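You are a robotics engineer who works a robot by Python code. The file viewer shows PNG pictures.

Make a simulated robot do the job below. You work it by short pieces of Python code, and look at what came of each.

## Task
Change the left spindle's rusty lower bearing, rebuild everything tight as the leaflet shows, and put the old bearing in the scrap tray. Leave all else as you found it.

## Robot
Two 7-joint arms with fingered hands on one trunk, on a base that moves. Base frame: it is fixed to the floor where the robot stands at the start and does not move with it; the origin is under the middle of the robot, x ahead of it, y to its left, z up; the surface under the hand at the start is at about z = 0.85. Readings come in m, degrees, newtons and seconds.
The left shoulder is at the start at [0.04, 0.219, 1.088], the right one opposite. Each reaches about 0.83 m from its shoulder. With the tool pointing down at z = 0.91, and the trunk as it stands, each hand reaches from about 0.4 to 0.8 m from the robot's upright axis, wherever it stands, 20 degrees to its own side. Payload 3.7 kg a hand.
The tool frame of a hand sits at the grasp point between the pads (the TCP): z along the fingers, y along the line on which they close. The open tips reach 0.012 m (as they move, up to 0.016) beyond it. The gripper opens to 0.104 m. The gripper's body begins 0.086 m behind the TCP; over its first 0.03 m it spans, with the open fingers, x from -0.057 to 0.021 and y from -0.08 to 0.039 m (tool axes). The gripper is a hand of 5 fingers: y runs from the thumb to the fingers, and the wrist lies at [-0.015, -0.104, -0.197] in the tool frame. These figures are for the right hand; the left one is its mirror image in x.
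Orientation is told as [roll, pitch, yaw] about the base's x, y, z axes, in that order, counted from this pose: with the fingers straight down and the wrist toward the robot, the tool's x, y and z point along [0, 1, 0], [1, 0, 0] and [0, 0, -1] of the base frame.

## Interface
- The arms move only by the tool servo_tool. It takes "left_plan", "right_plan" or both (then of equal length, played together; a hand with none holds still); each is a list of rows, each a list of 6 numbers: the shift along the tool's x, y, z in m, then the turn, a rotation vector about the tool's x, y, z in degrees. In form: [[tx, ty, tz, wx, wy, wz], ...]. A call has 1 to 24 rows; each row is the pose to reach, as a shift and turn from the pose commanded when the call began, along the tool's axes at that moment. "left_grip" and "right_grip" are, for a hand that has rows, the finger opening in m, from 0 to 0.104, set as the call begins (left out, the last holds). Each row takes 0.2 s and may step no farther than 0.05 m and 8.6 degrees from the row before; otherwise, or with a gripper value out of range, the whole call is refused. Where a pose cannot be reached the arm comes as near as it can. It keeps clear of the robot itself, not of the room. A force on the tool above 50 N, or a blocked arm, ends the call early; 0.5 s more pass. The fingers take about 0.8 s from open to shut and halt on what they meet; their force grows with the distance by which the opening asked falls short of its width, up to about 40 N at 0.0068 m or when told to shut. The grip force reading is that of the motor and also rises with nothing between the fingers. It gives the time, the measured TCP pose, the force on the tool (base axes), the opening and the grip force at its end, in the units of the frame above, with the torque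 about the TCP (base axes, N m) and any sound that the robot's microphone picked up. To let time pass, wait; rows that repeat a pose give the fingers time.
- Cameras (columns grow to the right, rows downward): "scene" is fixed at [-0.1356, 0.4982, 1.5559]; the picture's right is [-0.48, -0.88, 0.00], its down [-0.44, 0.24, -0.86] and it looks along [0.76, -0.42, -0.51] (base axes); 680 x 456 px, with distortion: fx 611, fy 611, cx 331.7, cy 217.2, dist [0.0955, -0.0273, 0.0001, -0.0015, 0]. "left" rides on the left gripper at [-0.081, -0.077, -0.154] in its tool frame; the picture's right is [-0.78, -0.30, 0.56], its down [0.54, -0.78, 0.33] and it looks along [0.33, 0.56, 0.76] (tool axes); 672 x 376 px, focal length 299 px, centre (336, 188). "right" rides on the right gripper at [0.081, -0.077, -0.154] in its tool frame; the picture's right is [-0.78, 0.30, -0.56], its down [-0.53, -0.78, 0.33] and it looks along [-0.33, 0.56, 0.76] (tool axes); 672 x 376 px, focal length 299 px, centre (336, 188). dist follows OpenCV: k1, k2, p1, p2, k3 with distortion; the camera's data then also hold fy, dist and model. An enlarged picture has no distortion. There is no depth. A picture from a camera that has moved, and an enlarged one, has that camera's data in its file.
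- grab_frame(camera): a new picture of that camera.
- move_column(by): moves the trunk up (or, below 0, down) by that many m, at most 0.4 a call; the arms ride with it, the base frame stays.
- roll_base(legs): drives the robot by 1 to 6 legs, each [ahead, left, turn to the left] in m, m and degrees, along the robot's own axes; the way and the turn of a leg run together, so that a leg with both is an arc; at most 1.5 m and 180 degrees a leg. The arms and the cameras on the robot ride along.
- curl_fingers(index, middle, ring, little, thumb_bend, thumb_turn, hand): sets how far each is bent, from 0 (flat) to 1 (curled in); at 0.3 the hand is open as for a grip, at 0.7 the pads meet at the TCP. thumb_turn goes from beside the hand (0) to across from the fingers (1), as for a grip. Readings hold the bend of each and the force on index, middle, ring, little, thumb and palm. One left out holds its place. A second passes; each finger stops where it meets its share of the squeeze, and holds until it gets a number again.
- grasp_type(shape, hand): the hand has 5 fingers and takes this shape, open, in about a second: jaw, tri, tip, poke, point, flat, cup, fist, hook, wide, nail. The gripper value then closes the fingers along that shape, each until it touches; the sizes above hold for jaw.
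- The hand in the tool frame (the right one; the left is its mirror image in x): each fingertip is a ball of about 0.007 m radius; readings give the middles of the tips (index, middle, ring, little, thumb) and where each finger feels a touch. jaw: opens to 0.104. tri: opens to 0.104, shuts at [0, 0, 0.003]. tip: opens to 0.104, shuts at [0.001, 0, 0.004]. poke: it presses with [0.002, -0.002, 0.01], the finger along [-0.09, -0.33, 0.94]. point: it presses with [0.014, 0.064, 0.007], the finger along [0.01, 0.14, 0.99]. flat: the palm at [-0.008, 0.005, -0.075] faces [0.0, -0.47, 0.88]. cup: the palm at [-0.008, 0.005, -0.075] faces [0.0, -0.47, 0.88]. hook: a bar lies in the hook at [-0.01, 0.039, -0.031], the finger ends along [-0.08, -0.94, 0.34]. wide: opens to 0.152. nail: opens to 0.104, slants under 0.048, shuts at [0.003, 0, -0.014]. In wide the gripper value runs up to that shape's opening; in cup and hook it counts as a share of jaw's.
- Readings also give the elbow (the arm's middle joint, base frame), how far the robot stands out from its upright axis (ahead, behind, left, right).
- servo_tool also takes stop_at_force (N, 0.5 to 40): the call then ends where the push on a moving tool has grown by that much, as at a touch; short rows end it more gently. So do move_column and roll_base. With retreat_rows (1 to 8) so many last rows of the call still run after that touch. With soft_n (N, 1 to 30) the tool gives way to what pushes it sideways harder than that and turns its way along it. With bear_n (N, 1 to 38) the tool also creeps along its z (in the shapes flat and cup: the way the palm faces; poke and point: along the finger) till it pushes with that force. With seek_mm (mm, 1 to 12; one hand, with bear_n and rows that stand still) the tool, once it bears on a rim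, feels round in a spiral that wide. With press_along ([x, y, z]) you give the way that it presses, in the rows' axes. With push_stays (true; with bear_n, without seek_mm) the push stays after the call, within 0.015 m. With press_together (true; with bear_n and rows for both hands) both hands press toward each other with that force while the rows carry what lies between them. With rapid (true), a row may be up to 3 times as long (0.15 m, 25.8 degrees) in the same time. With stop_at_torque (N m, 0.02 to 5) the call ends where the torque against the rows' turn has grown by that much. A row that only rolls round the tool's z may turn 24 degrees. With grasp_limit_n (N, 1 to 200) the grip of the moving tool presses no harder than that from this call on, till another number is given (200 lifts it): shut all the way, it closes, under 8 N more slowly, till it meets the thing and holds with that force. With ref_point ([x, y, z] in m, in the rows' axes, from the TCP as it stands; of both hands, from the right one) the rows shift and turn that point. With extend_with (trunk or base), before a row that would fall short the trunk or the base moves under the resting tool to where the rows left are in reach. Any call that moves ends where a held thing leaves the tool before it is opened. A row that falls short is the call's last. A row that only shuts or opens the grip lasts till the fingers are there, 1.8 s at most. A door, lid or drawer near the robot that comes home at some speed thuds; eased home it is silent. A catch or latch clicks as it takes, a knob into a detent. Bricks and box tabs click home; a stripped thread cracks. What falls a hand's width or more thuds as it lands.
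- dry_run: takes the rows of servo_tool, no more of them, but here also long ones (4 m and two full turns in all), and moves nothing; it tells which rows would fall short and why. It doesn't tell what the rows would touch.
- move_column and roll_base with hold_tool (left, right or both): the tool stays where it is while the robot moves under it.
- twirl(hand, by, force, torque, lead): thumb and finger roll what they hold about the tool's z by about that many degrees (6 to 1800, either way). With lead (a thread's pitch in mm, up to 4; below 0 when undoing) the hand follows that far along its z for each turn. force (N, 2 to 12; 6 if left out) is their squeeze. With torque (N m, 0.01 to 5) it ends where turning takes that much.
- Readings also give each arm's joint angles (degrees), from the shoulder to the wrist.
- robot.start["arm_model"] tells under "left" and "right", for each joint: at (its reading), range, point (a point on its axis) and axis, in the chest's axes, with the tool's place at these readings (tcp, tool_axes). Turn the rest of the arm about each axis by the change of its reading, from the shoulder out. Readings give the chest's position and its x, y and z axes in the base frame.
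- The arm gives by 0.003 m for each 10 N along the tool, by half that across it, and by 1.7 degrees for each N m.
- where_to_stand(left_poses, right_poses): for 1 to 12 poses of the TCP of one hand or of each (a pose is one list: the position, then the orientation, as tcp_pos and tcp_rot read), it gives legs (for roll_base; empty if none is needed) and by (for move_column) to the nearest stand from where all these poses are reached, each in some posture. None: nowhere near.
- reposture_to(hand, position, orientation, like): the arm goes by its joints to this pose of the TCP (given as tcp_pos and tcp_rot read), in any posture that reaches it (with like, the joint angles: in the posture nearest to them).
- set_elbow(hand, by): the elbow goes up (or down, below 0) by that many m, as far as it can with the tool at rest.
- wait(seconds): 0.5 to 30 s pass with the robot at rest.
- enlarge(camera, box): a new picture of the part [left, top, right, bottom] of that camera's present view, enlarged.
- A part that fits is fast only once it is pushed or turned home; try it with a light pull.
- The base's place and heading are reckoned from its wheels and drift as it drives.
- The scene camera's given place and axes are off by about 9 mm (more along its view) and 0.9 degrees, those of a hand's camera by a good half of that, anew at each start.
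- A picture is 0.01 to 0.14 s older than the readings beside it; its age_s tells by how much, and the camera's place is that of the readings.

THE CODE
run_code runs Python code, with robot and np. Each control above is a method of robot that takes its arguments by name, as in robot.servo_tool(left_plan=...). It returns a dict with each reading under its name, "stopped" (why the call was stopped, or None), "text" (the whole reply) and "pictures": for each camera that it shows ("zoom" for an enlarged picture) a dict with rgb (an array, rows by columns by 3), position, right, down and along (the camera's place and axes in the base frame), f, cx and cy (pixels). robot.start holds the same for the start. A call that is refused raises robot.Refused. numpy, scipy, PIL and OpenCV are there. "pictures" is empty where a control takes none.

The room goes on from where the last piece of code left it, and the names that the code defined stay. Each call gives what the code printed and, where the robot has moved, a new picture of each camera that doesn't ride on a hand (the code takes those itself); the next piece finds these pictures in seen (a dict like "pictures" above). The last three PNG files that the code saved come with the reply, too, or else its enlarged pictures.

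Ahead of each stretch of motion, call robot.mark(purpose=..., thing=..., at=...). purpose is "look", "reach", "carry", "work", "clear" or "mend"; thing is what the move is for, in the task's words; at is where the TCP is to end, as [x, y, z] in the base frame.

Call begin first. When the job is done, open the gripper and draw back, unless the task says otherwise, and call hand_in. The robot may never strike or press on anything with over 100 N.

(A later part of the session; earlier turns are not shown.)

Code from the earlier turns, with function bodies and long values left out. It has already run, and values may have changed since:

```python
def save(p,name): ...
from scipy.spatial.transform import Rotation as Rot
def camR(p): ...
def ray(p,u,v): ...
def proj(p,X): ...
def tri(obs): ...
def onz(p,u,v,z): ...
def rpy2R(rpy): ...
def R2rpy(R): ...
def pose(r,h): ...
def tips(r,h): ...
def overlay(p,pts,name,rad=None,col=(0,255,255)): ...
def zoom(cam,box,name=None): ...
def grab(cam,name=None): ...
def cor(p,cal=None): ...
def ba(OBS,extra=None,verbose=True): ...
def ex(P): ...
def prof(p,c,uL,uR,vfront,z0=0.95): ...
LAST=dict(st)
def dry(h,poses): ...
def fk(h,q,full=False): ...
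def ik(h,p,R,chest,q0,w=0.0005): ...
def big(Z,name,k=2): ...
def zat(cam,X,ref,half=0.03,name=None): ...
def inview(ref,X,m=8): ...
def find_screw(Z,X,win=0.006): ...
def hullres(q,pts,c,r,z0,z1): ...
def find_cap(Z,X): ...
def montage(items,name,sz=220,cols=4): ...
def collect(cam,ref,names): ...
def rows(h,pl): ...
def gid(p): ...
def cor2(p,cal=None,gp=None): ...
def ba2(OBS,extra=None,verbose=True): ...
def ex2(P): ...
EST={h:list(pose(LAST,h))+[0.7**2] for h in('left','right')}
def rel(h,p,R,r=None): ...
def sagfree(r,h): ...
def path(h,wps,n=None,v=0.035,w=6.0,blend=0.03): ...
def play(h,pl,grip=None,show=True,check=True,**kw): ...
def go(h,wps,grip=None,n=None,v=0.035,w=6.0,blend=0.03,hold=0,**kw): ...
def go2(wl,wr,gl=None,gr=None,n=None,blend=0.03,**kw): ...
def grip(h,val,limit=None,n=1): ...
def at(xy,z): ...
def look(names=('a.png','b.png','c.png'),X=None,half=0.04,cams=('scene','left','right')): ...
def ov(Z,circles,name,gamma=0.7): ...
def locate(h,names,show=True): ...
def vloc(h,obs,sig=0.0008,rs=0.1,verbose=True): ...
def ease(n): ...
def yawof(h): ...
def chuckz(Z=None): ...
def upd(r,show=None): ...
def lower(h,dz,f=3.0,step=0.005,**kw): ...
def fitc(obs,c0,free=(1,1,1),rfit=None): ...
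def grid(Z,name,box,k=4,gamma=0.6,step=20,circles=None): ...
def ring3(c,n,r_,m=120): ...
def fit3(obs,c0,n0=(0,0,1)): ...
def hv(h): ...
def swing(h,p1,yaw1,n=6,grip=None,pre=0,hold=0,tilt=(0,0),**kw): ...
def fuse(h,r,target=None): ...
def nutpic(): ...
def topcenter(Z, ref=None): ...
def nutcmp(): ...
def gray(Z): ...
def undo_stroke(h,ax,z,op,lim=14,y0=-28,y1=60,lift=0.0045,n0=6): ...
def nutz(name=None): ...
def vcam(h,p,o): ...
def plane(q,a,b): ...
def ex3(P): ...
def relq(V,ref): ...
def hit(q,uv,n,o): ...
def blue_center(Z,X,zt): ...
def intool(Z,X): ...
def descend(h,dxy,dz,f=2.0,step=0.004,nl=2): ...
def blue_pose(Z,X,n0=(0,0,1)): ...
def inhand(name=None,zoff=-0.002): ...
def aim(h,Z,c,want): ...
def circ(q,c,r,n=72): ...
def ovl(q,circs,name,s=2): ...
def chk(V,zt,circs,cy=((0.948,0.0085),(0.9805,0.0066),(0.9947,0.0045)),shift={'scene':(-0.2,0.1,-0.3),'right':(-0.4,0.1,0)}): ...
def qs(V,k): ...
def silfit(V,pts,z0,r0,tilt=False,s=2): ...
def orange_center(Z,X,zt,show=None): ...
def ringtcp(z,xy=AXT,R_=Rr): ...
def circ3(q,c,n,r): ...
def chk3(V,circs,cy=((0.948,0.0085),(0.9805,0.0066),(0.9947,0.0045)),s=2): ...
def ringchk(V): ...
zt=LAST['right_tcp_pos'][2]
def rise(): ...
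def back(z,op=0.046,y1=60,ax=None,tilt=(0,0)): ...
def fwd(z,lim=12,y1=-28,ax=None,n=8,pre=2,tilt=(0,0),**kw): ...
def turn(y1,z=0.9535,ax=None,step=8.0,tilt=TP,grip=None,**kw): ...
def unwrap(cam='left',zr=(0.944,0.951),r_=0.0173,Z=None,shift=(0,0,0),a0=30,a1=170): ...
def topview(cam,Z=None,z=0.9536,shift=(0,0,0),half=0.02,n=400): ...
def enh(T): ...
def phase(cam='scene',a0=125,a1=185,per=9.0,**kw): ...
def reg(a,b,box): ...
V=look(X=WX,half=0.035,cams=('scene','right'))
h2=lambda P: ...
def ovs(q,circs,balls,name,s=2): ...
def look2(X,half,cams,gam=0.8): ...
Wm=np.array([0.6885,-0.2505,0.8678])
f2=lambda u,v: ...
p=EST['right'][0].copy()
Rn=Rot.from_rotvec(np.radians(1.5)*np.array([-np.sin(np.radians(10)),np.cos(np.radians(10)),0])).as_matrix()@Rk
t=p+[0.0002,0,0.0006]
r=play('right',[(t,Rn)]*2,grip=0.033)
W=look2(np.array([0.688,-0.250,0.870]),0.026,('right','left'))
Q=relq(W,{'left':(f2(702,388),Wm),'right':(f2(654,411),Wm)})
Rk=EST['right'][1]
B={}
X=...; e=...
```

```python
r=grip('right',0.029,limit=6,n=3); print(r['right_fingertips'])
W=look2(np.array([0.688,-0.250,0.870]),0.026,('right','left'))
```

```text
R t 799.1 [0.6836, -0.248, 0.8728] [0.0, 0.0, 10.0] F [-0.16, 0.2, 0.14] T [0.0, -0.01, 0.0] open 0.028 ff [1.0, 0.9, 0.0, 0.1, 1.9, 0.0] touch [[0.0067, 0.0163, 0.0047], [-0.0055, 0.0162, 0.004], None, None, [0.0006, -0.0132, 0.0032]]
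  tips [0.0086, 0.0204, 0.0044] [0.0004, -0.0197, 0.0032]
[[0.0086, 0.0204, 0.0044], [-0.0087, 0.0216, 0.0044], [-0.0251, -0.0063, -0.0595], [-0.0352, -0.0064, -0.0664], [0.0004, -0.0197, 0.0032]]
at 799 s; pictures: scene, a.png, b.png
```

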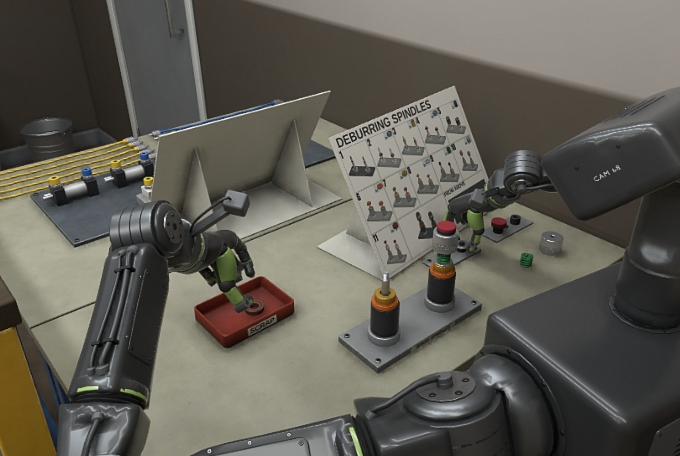

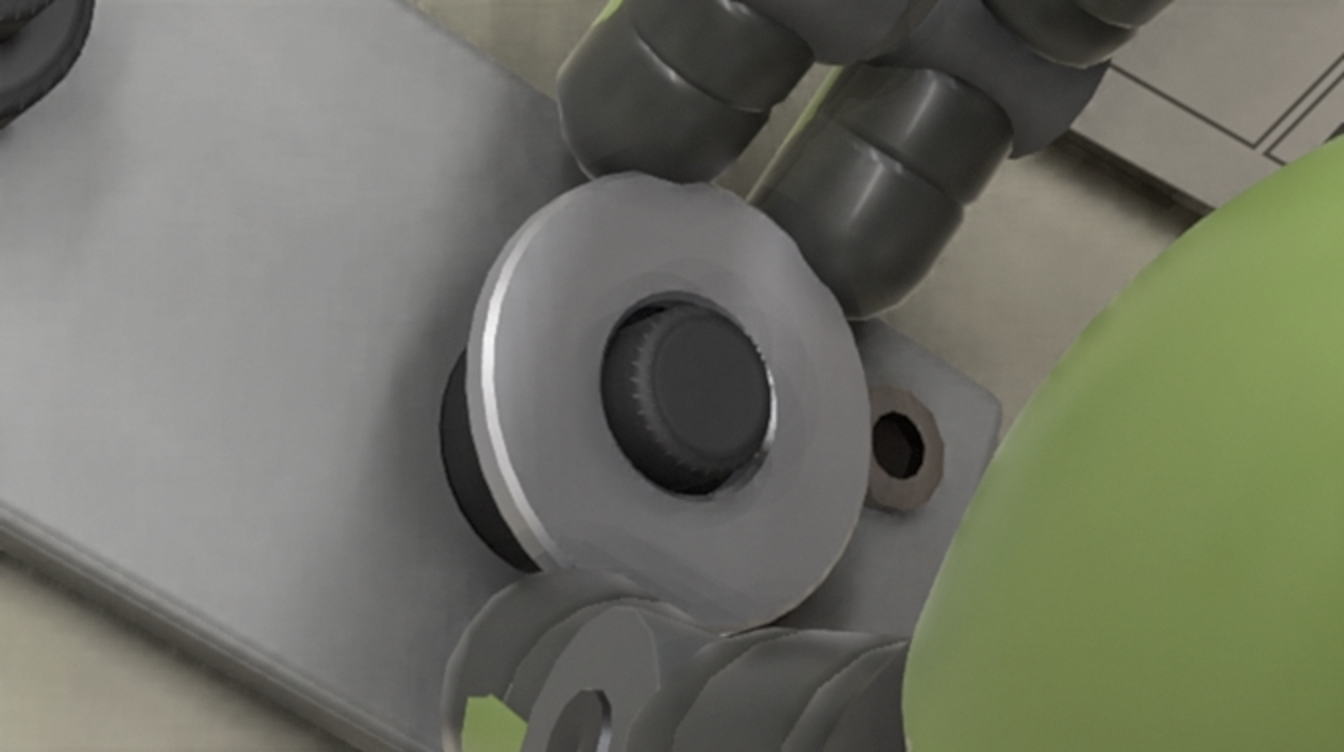

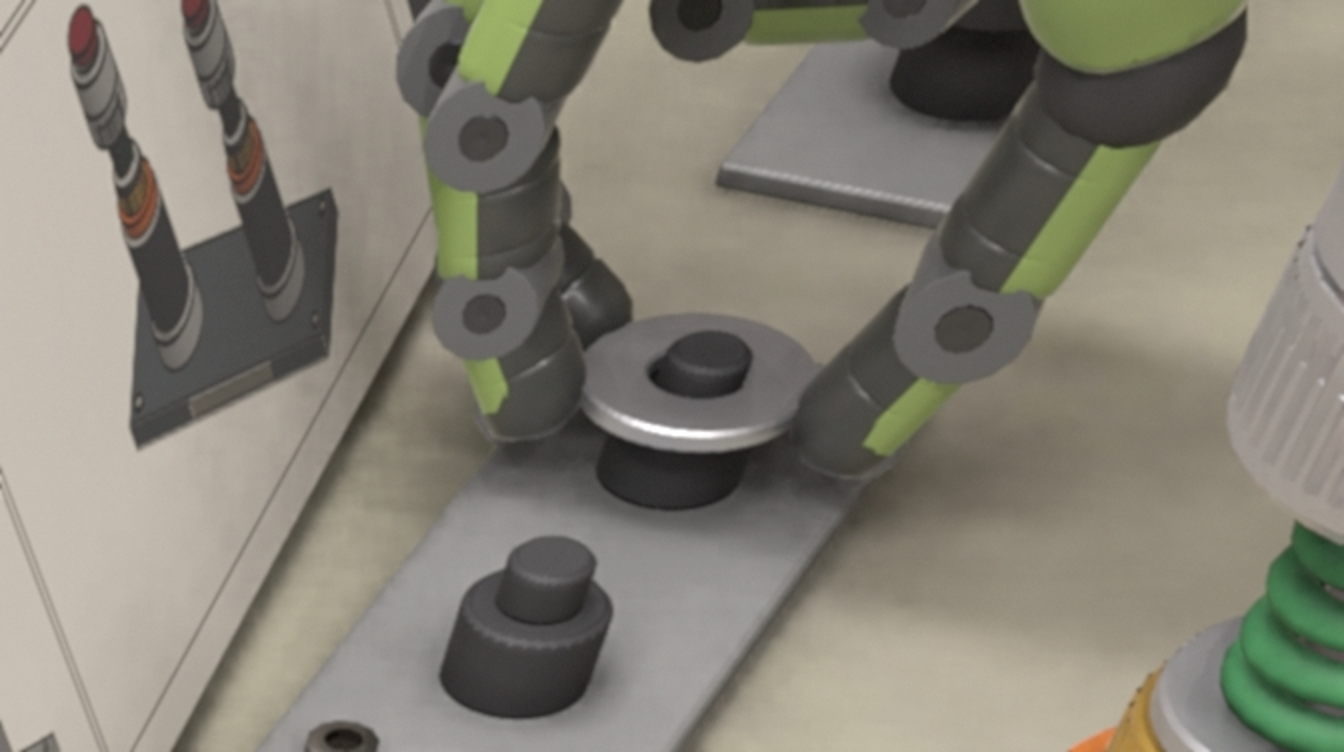

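```python
r=grip('right',0.0258,limit=6,n=2); print(r['right_fingertips'])
robot.mark(purpose='carry',thing='steel washer onto the left spindle shaft',at=[0.5325,0.049,0.959])
p=EST['right'][0].copy(); Rk=EST['right'][1].copy()
tc=r['right_touch']; ft=r['right_fingertips']
ok=tc and all(tc[i] is not None and abs(tc[i][2]-ft[i][2])<0.0018 for i in (0,1,4)); print(ok)
if ok:
    r=play('right',[(p+[0,0,z],Rk) for z in (0.002,0.005,0.009,0.014)]); print(r['right_fingertips'])
W=look2(np.array([0.688,-0.250,0.878]),0.026,('right','left'))
```

```text
R t 799.8 [0.6836, -0.248, 0.8728] [0.0, 0.0, 10.0] F [0.23, 0.12, 0.08] T [0.0, 0.0, 0.0] open 0.0277 ff [1.7, 1.6, 0.0, 0.1, 3.1, 0.0] touch [[0.0059, 0.0157, 0.0037], [-0.0062, 0.0161, 0.003], None, None, [-0.0001, -0.0136, 0.0025]]
  tips [0.0086, 0.0204, 0.0044] [0.0004, -0.0197, 0.0032]
[[0.0086, 0.0204, 0.0044], [-0.0092, 0.0209, 0.0033], [-0.0252, -0.0053, -0.0627], [-0.0366, -0.0055, -0.0688], [0.0004, -0.0197, 0.0032]]
True
R t 801.6 [0.6834, -0.2478, 0.8851] [0.0, 0.0, 10.0] F [-0.9, 0.3, 0.1] T [-0.01, 0.02, 0.01] open 0.0275 ff [1.7, 1.6, 0.0, 0.0, 3.1, 0.0] touch [[0.0059, 0.0159, 0.0049], [-0.0064, 0.0163, 0.0026], None, None, [0.0006, -0.0137, 0.0029]]
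[[0.0086, 0.0204, 0.0044], [-0.0092, 0.0209, 0.0033], [-0.0252, -0.0053, -0.0627], [-0.0366, -0.0055, -0.0688], [0.0004, -0.0197, 0.0032]]
at 802 s; pictures: scene, a.png, b.png
```

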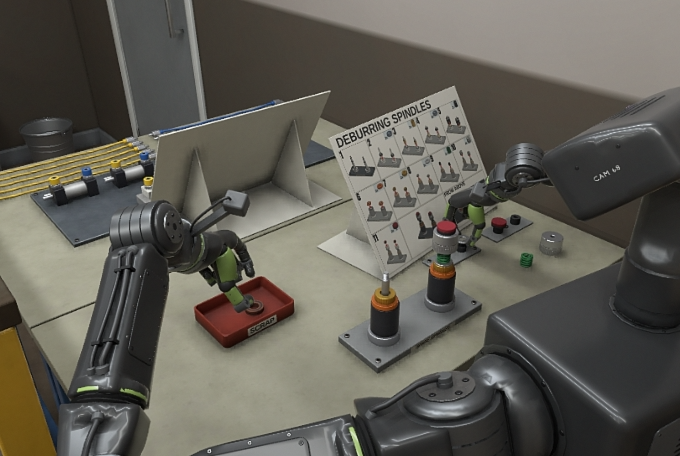

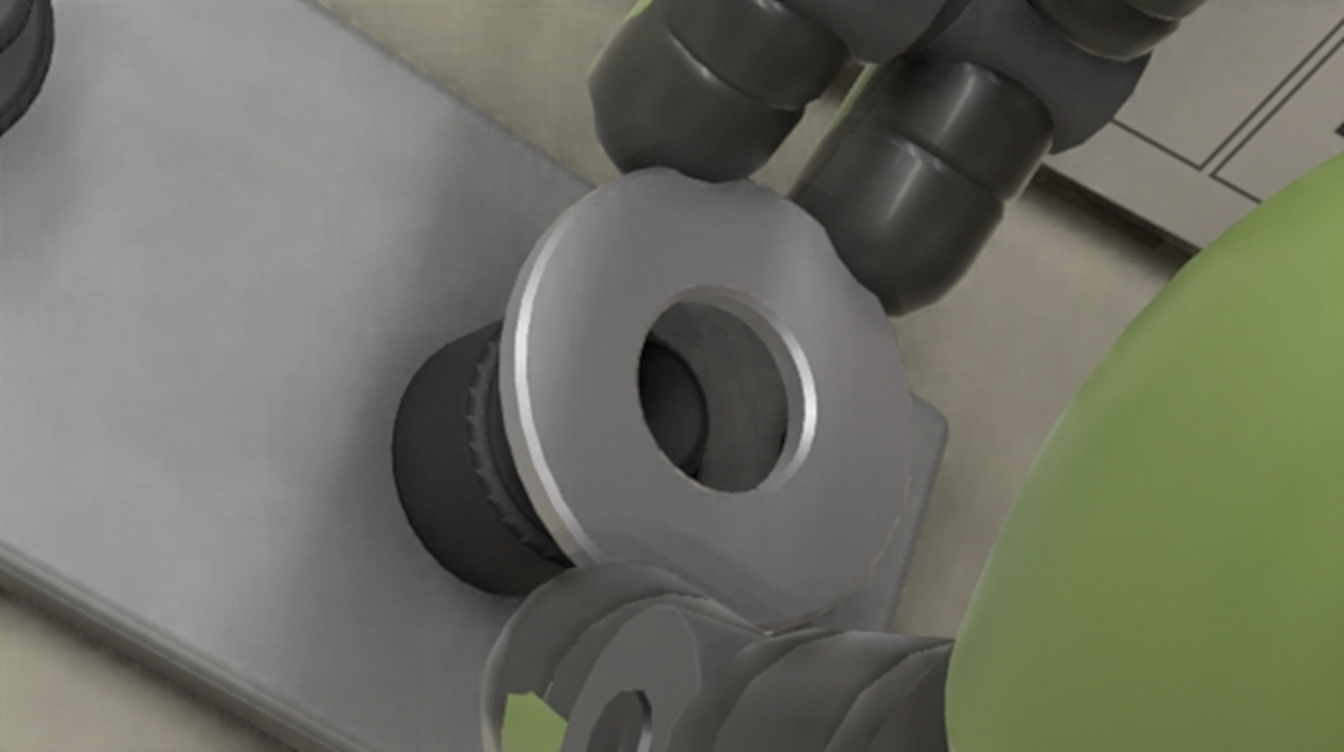

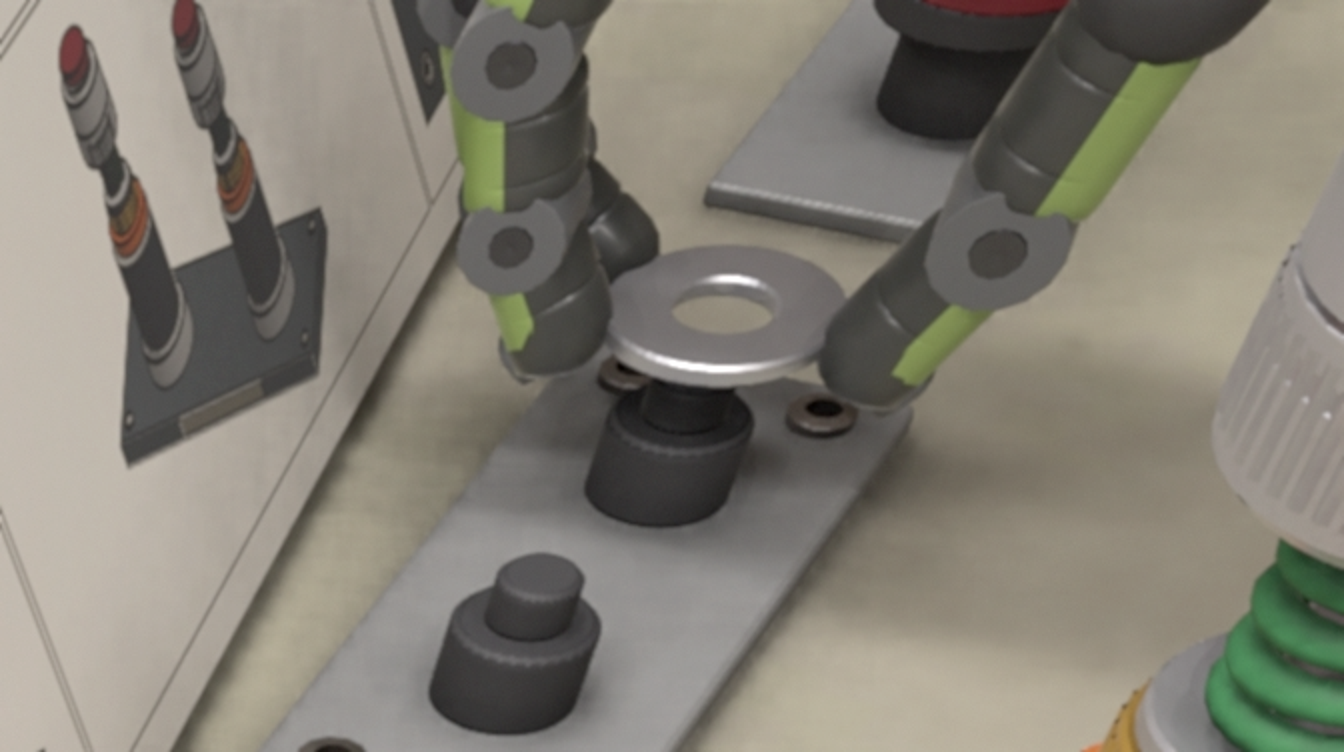

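```python
O20=[0,0,20]; TW=np.array([0.531,0.0487])
r=go('right',[(np.array([0.68,-0.243,1.0]),[0,0,11]),(np.array([0.635,-0.15,1.078]),[0,0,14]),(np.array([0.55,0.015,1.075]),[0,0,19]),(at(TW,1.05),O20),(at(TW,1.006),O20)],v=0.026,blend=0.025,hold=1)
V=look(X=np.array([0.5331,0.0477,0.992]),half=0.03,cams=('scene','left','right'))
zt=LAST['right_tcp_pos'][2]-0.0033
chk(V,zt,[(0.0012,0.016),(-0.0012,0.016),(0.0016,0.0075)])
```

```text
Traceback (most recent call last):
  File "code203", line 2, in <module>
    r=go('right',[(np.array([0.68,-0.243,1.0]),[0,0,11]),(np.array([0.635,-0.15,1.078]),[0,0,14]),(np.array([0.55,0.015,1.075]),[0,0,19]),(at(TW,1.05),O20),(at(TW,1.006),O20)],v=0.026,blend=0.025,hold=1)
  File "code21", line 51, in go
    pl=path(h,wps,n,v,w,blend); pl+=[pl[-1]]*hold; return play(h,pl,grip,**kw)
                                                          ~~~~^^^^^^^^^^^^^^^^
  File "code21", line 44, in play
    t=robot.dry_run(**a)['text']
      ~~~~~~~~~~~~~^^^^^
Refused: the rows must be a list of 1 to 24 entries
at 802 s; pictures: none, as the robot has not moved
```

```python
r=go('right',[(np.array([0.675,-0.235,1.01]),[0,0,11]),(np.array([0.635,-0.15,1.075]),[0,0,14]),(np.array([0.55,0.015,1.072]),[0,0,19]),(at(TW,1.05),O20),(at(TW,1.006),O20)],n=23,blend=0.025,hold=1)
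V=look(X=np.array([0.5331,0.0477,0.992]),half=0.03,cams=('scene','left','right'))
zt=LAST['right_tcp_pos'][2]-0.0033
chk(V,zt,[(0.0012,0.016),(-0.0012,0.016),(0.0016,0.0075)])
```

```text
R t 807.4 [0.5318, 0.0486, 1.0066] [0.3, 0.2, 19.8] F [0.2, -0.7, -0.6] T [0.01, -0.02, 0.0] open 0.0279 ff [2.1, 1.6, 0.0, 0.0, 3.3, 0.0] touch [[0.0053, 0.0155, 0.0043], [-0.006, 0.0165, 0.0036], None, None, [-0.0004, -0.0148, 0.0032]]
at 807 s; pictures: scene, a.png, b.png, c.png
```

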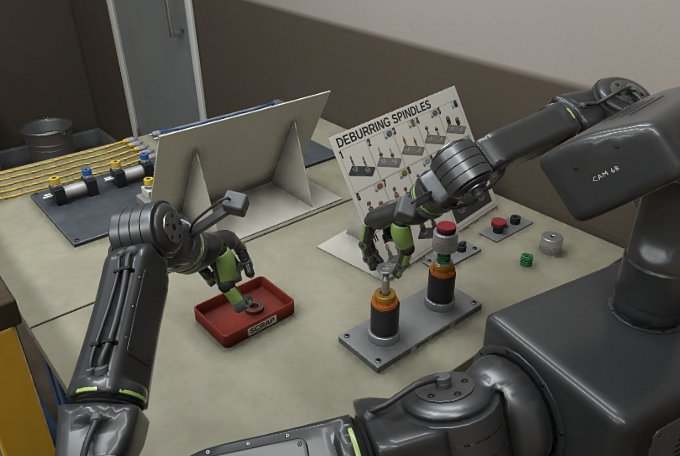

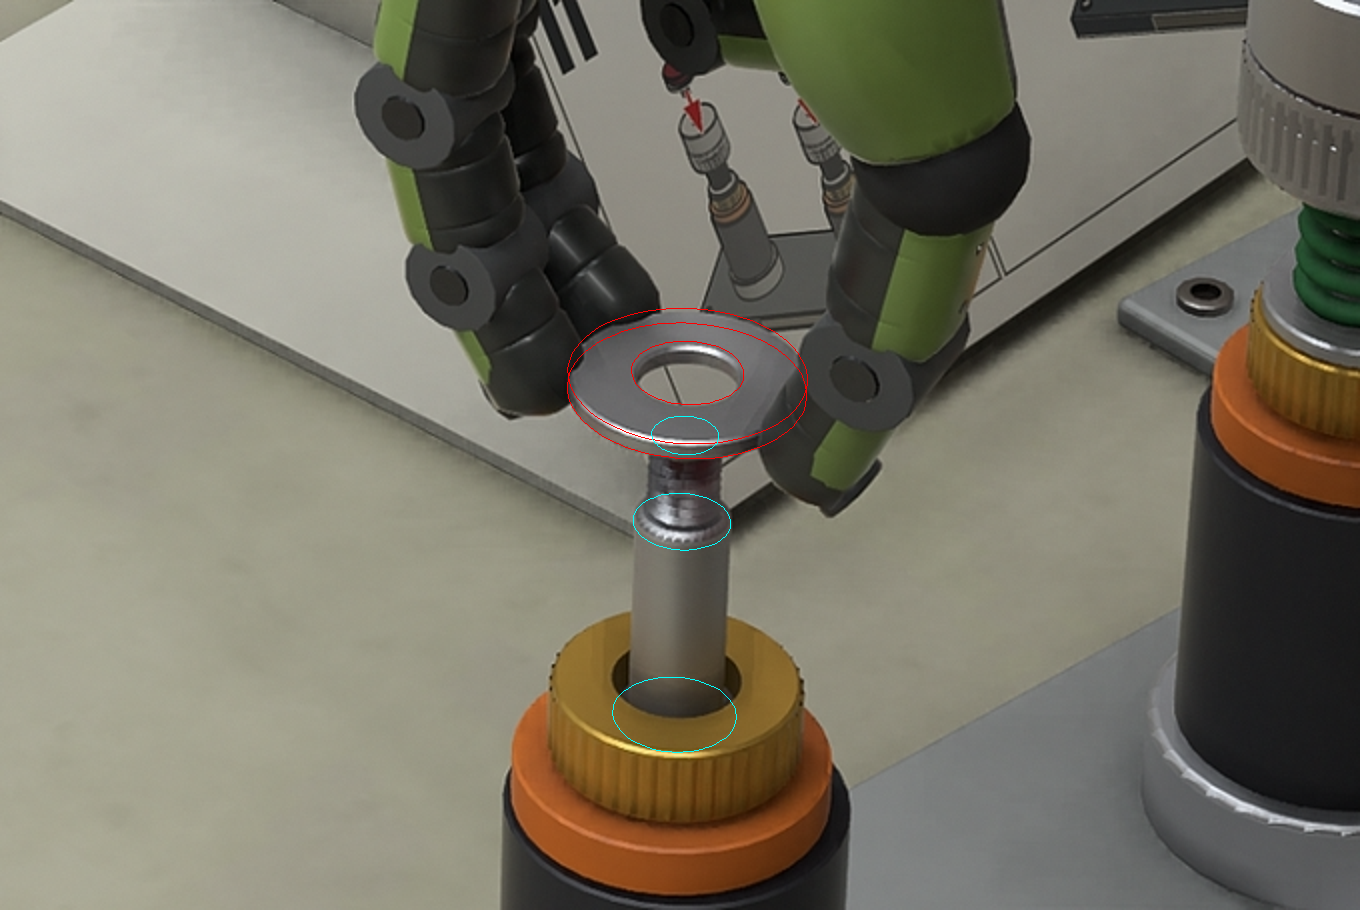

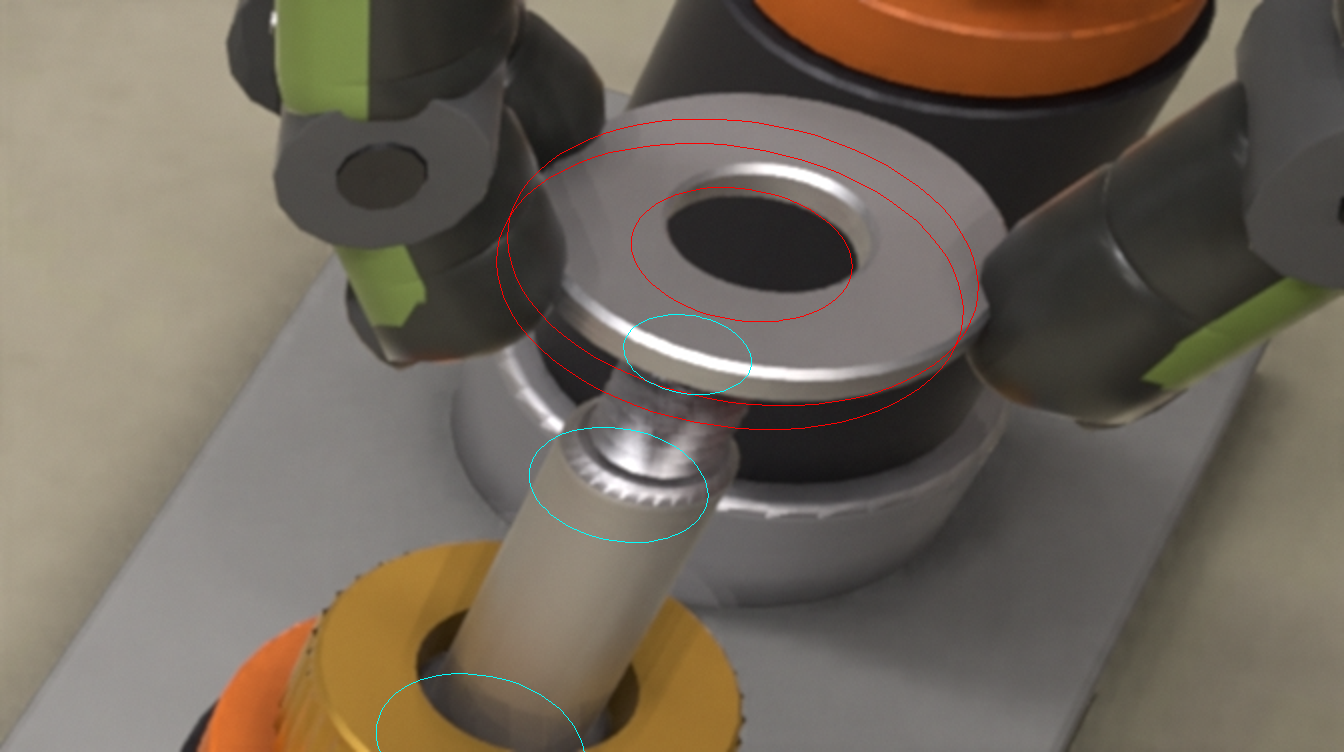

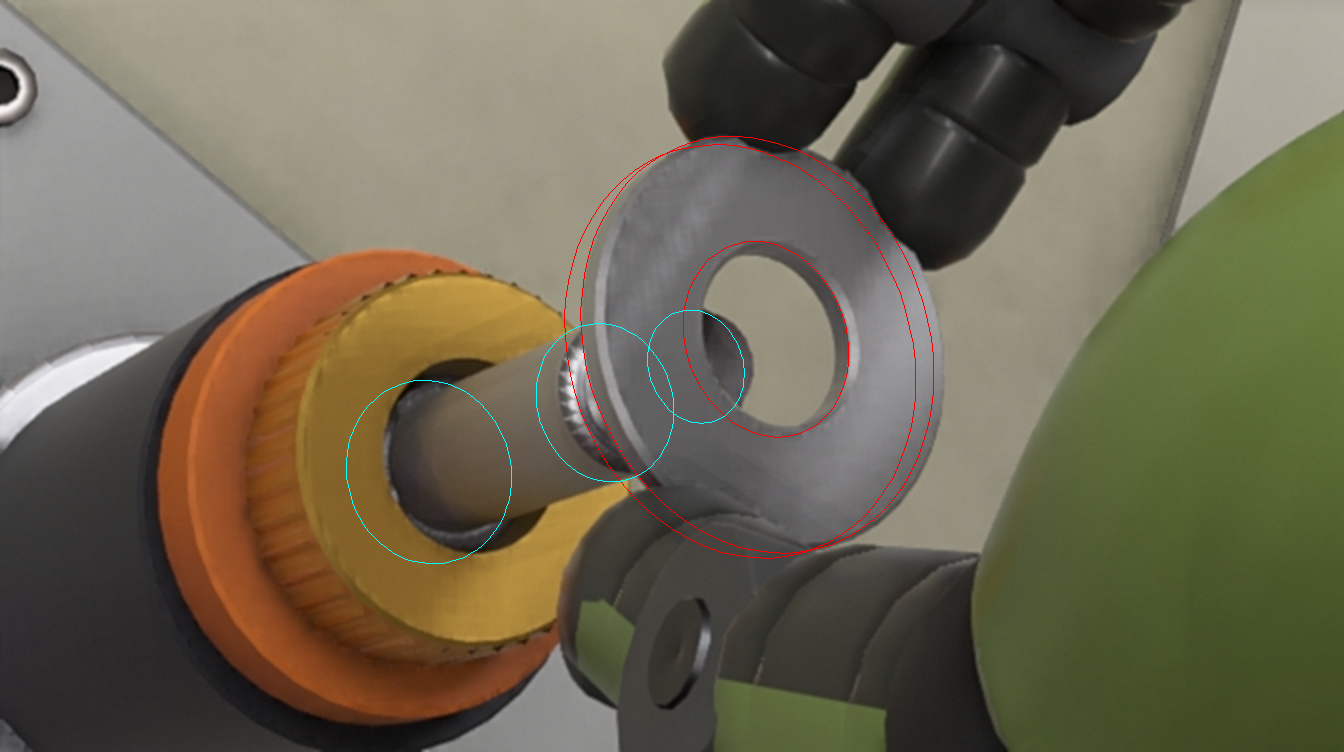

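```python
r=descend('right',np.array([0.0,0.0001]),0.017,f=2.0,step=0.003)
V=look(X=np.array([0.5331,0.0477,0.985]),half=0.03,cams=('scene','left','right'))
zt=LAST['right_tcp_pos'][2]-0.0033
chk(V,zt,[(0.0012,0.016),(-0.0012,0.016),(0.0016,0.0075)])
```

```text
R t 809.1 [0.5303, 0.049, 0.9884] [-0.1, -0.1, 19.8] F [-0.9, -0.1, -0.2] T [0.04, -0.02, 0.0] open 0.0279 ff [2.0, 1.6, 0.0, 0.0, 3.3, 0.0] touch [[0.0064, 0.0153, 0.0042], [-0.0061, 0.016, 0.0025], None, None, [-0.0003, -0.0142, 0.0028]]
at 809 s; pictures: scene, a.png, b.png, c.png
```

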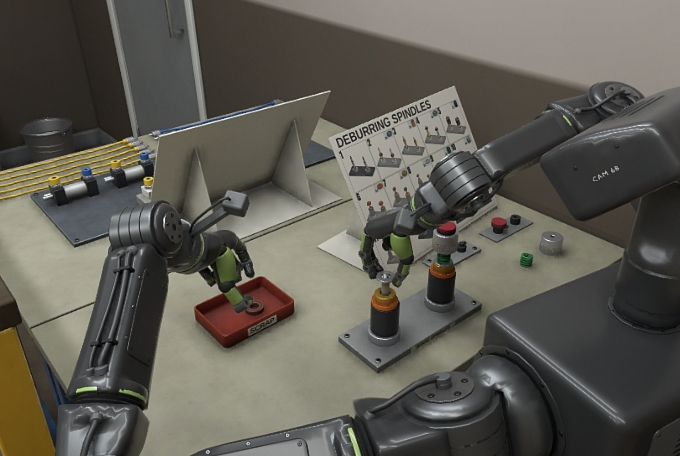

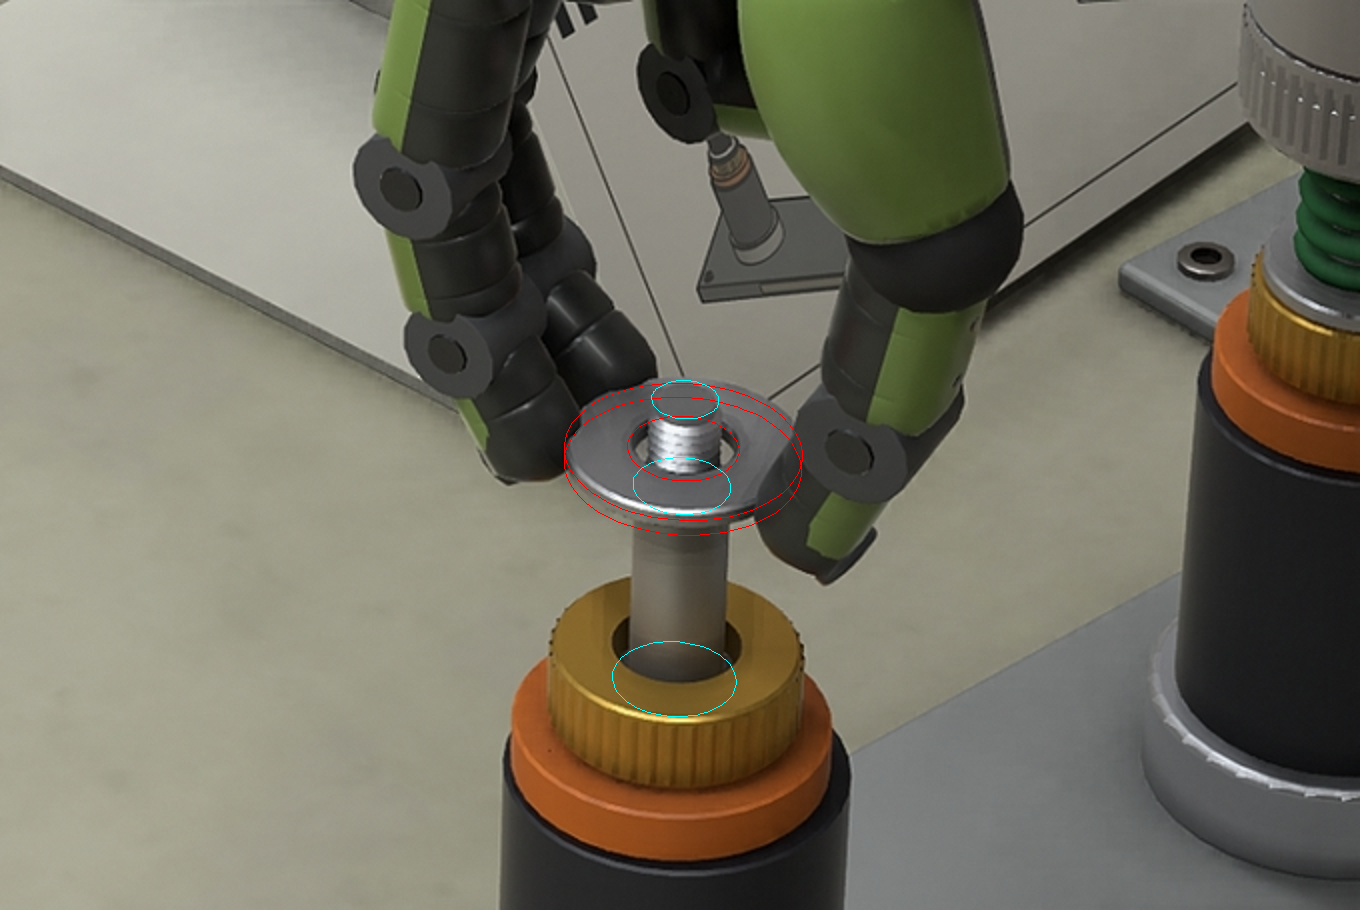

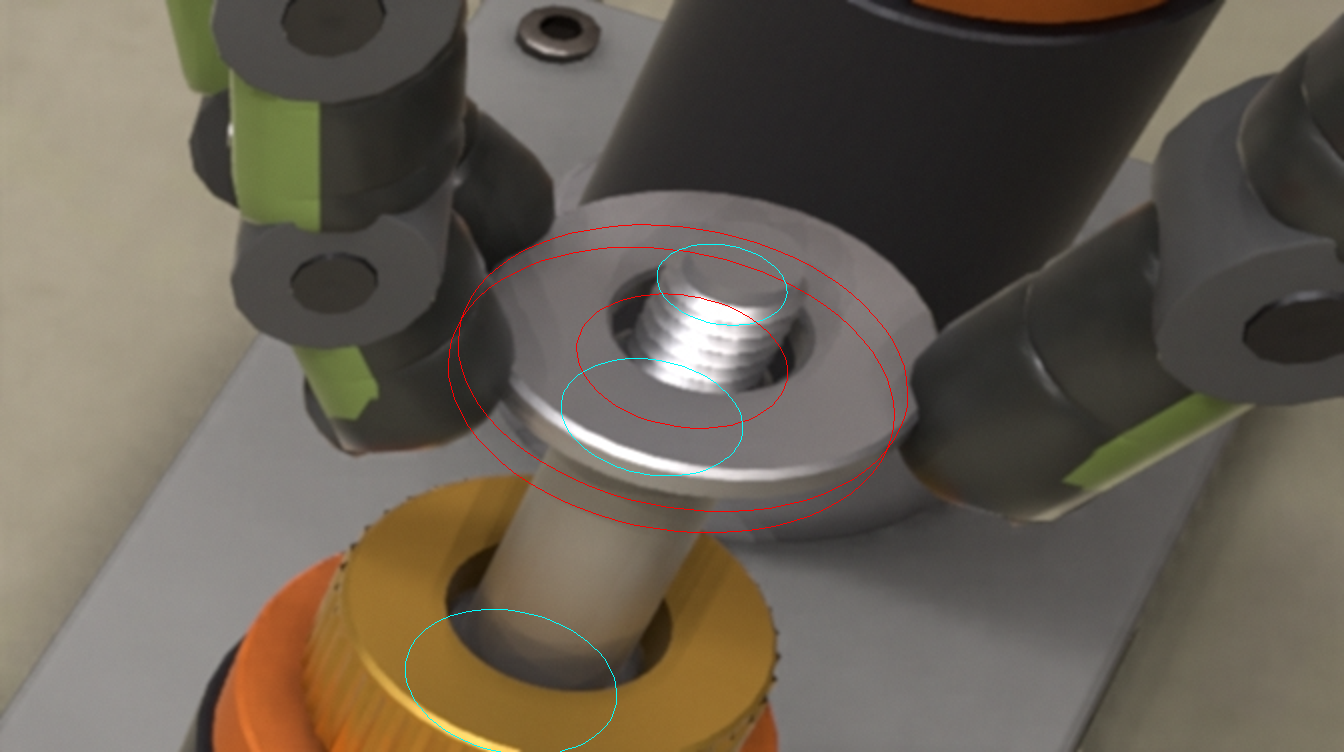

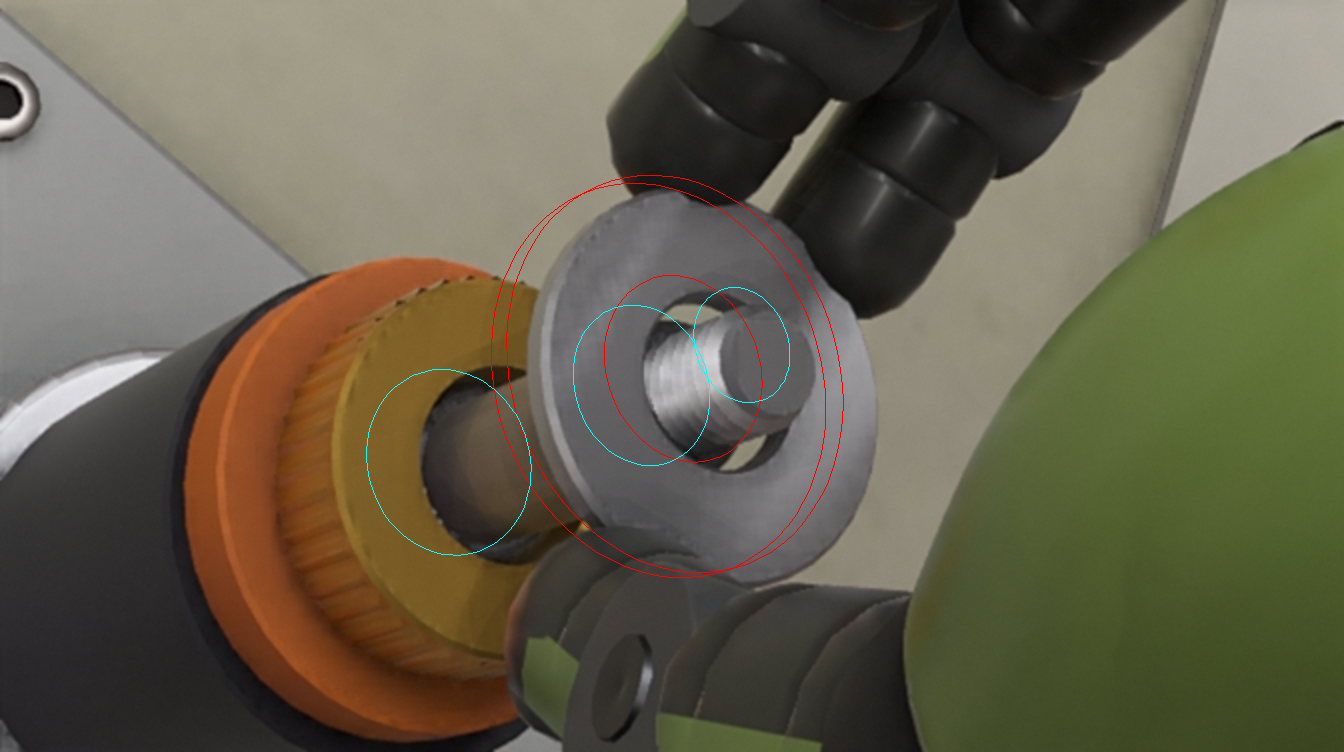

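```python
r=descend('right',np.array([0.0,0.0]),EST['right'][0][2]-0.9622,f=2.0,step=0.003)
V=look(X=np.array([0.5331,0.0477,0.965]),half=0.03,cams=('scene','left'))
```

```text
R t 811.4 [0.5313, 0.05, 0.9629] [-0.1, -0.1, 19.8] F [0.4, 0.1, -0.2] T [0.0, -0.01, 0.0] open 0.0262 ff [0.8, 0.5, 0.0, 0.0, 0.9, 0.0] touch [[0.0068, 0.016, 0.0041], [-0.007, 0.0155, 0.0028], None, None, [0.0007, -0.0135, 0.0025]]
at 811 s; pictures: scene, a.png, b.png
```

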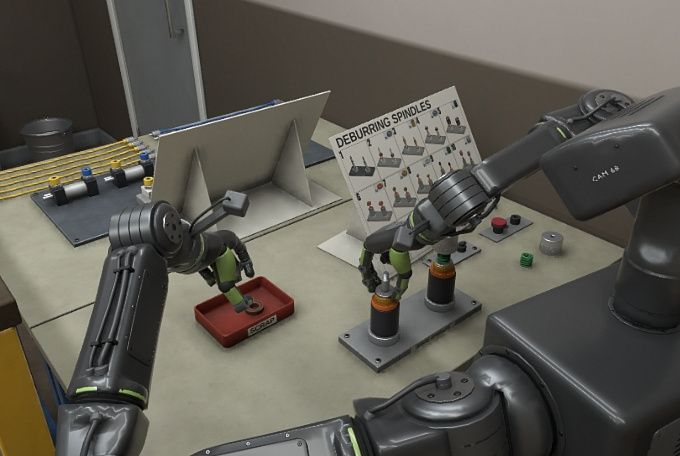

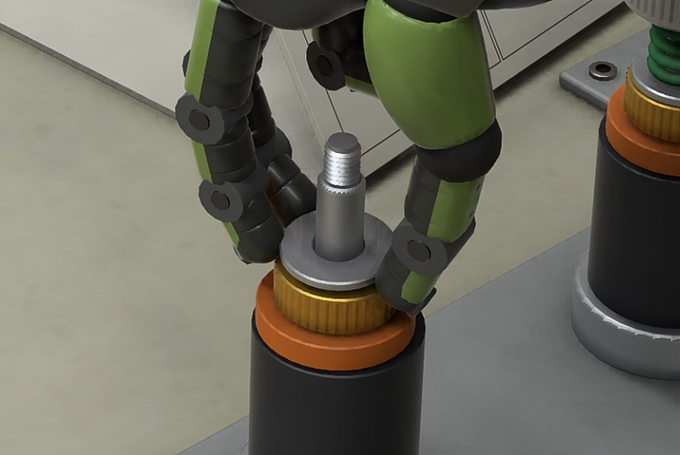

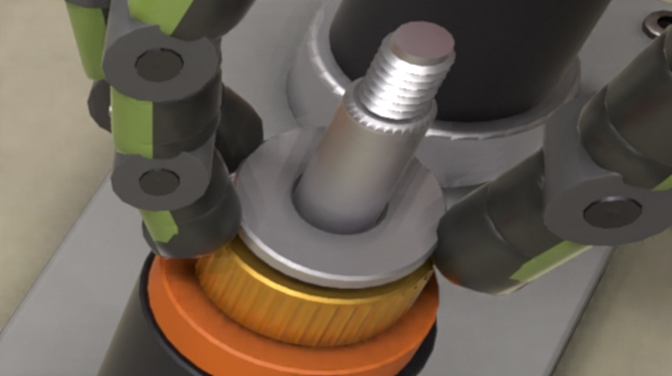

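```python
robot.mark(purpose='clear',thing='steel washer',at=[0.531,0.049,1.05])
r=grip('right',0.042)
p=EST['right'][0].copy()
robot.mark(purpose='reach',thing='green spring',at=[0.5878,-0.3303,0.870])
O5=[0,0,5]
r=go('right',[(at(p[:2],1.05),O20),(np.array([0.542,-0.02,1.08]),[0,0,17]),(np.array([0.57,-0.2,1.075]),[0,0,10]),(np.array([0.5878,-0.3303,0.98]),O5),(np.array([0.5878,-0.3303,0.905]),O5)],blend=0.025,n=20,hold=1)
SX=np.array([0.5873,-0.3305,0.872])
V=look(X=SX,half=0.03,cams=('scene','right'))
for k,nm in (('scene','a.png'),('right','b.png')): ovl(cor2(V[k]),[((0.5873,-0.3305,0.876),0.01175,'red'),((0.5873,-0.3305,0.85),0.01175,'cyan')],nm)
Z=zat('scene',np.array([0.545,-0.02,0.94]),grab('scene'),0.09,'c.png')
```

```text
R t 812.6 [0.532, 0.0492, 0.9616] [-0.1, -0.1, 19.8] F [0.06, 0.13, -0.28] T [-0.01, -0.03, -0.01] open 0.0391 ff [0.0, 0.0, 0.0, 0.1, 0.1, 0.1] touch None
  tips [0.0089, 0.0283, 0.004] [-0.0003, -0.031, 0.0045]
R t 817.7 [0.5881, -0.3304, 0.9048] [-0.2, -0.2, 4.7] F [-0.5, -0.5, 0.5] T [-0.04, -0.05, 0.05] open 0.0394 ff [0.1, 0.1, 0.1, 0.1, 0.0, 0.0] touch None
at 818 s; pictures: scene, a.png, b.png, c.png
```

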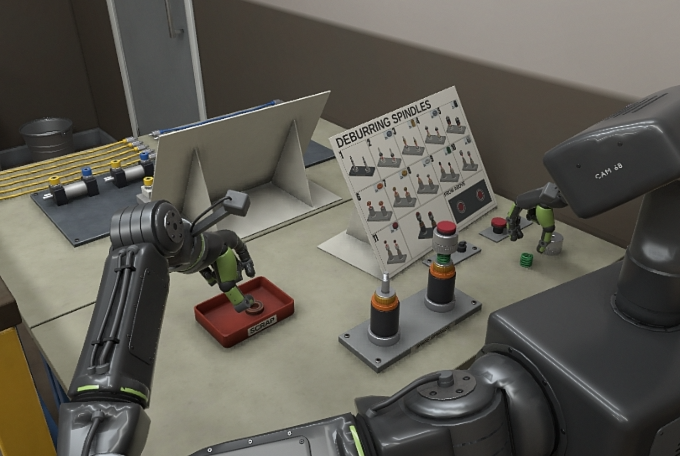

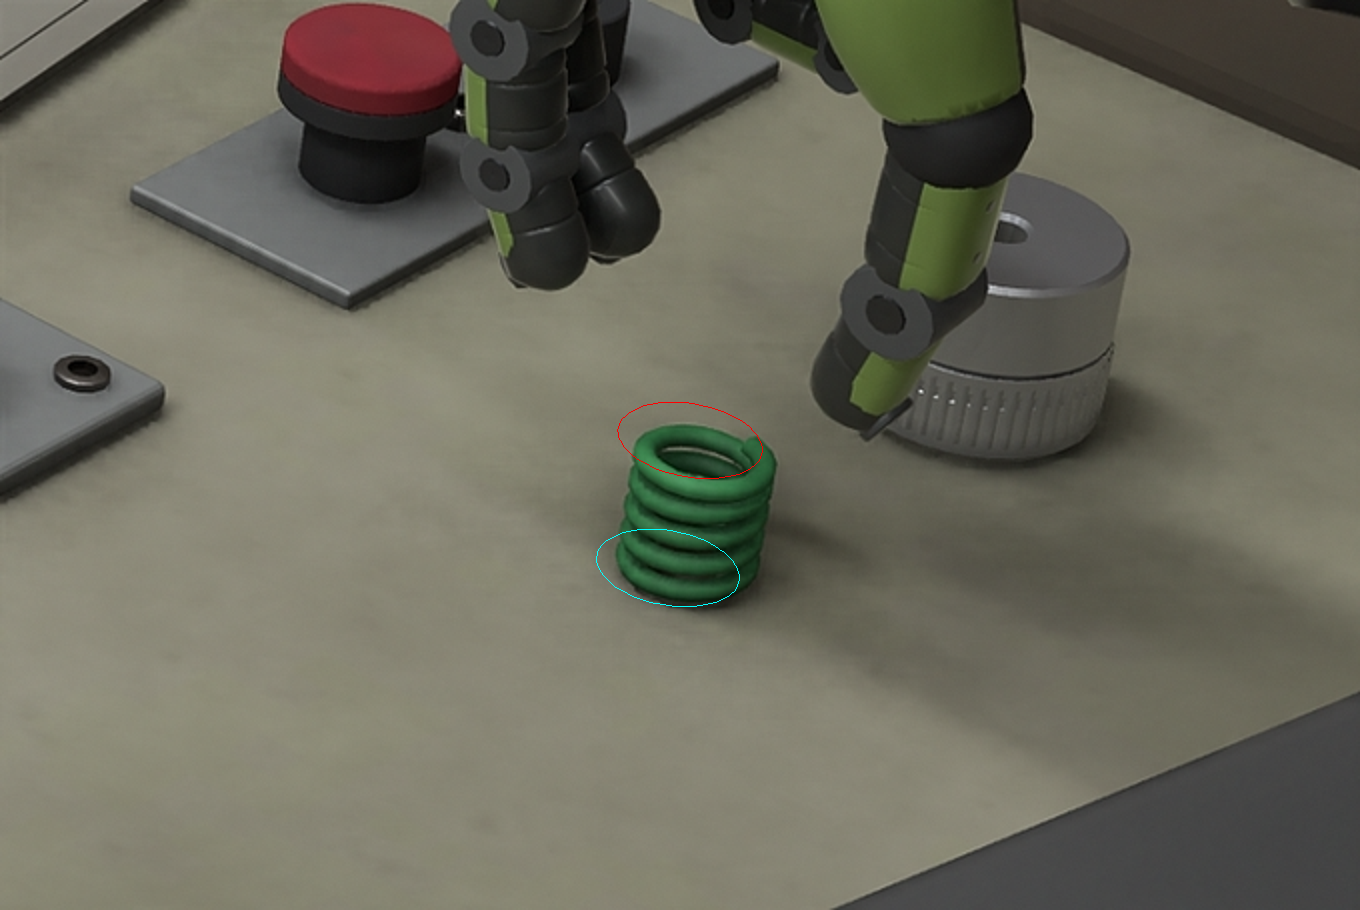

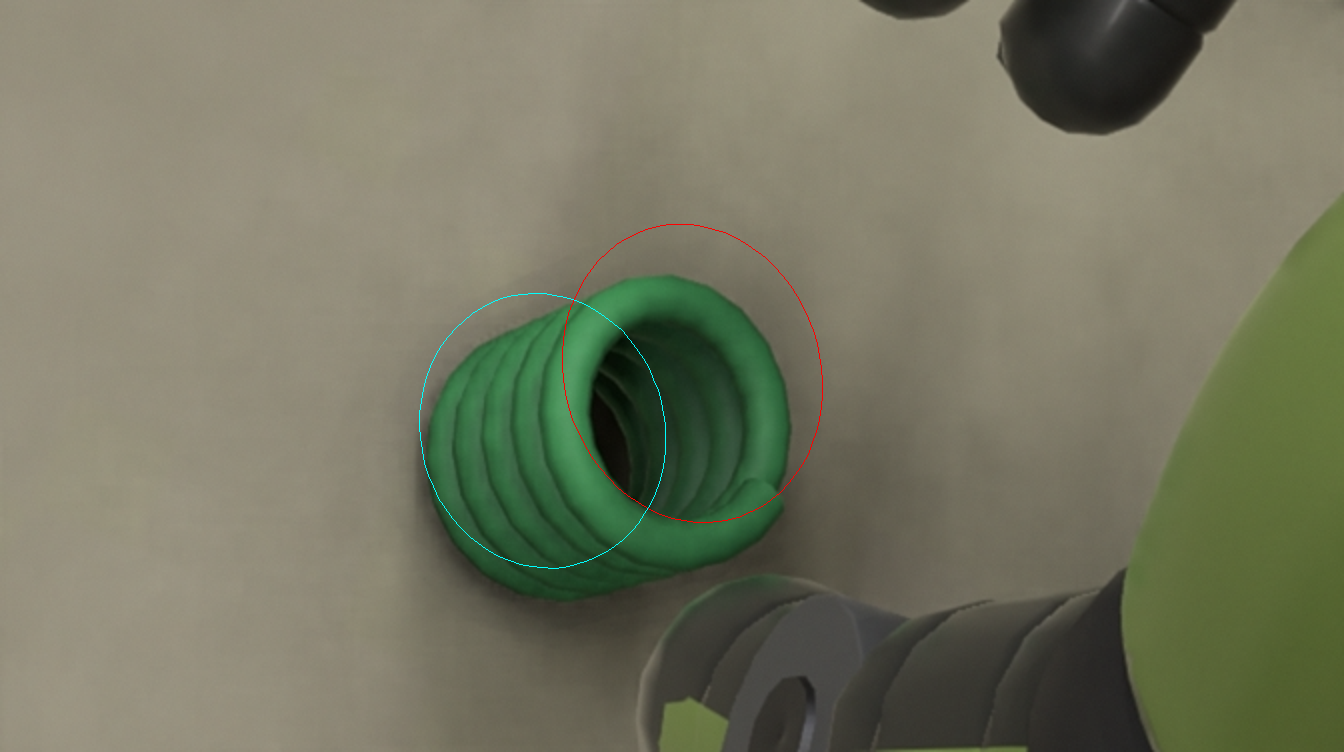

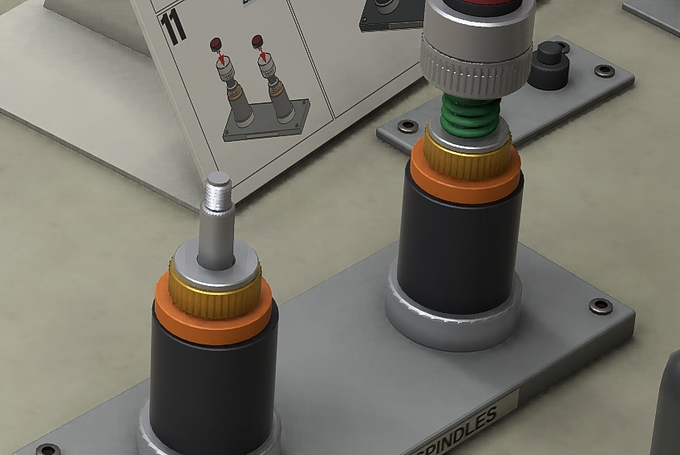

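```python
qr=cor2(V['right']); qsn=cor2(V['scene'])
Xt,e=tri([(qr,*f2(664,422)),(qsn,*f2(705,462))]); Xb,e2=tri([(qr,*f2(553,461)),(qsn,*f2(688,566))]); print(Xt,e,Xb,e2)
for z,uv in ((0.872,(664,422)),(0.852,(553,461))):
    X=onz(qr,*f2(*uv),z); print(X,intool(V['right'],X))
print(EST['right'][0])
```

```text
[ 0.5834 -0.3308  0.8736] [0.0002, 0.0002] [ 0.5845 -0.3319  0.8515] [0.0001, 0.0001]
[ 0.584  -0.3315  0.872 ] [-0.0004 -0.0039  0.0321]
[ 0.5844 -0.3317  0.852 ] [-0.0006 -0.0036  0.0521]
[ 0.5878 -0.3303  0.905 ]
at 818 s; pictures: none, as the robot has not moved
```

```python
T=np.array([0.5825,-0.3298])
r=go('right',[(at(T,0.89),O5),(at(T,0.8695),O5)],v=0.012,blend=0.005,hold=1,stop_at_force=3)
V=look(X=at([0.584,-0.3314],0.866),half=0.03,cams=('scene','right')); print(r['right_fingertips'])
```

```text
R t 819.7 [0.5829, -0.3295, 0.8703] [-0.2, -0.1, 4.9] F [-0.4, -0.4, 0.2] T [0.0, 0.02, 0.01] open 0.0394 ff [0.1, 0.0, 0.0, 0.1, 0.0, 0.0] touch None
[[0.0089, 0.0283, 0.004], [-0.0084, 0.0287, 0.0042], [-0.0248, -0.008, -0.0552], [-0.0359, -0.0077, -0.0622], [-0.0003, -0.031, 0.0045]]
at 820 s; pictures: scene, a.png, b.png
```

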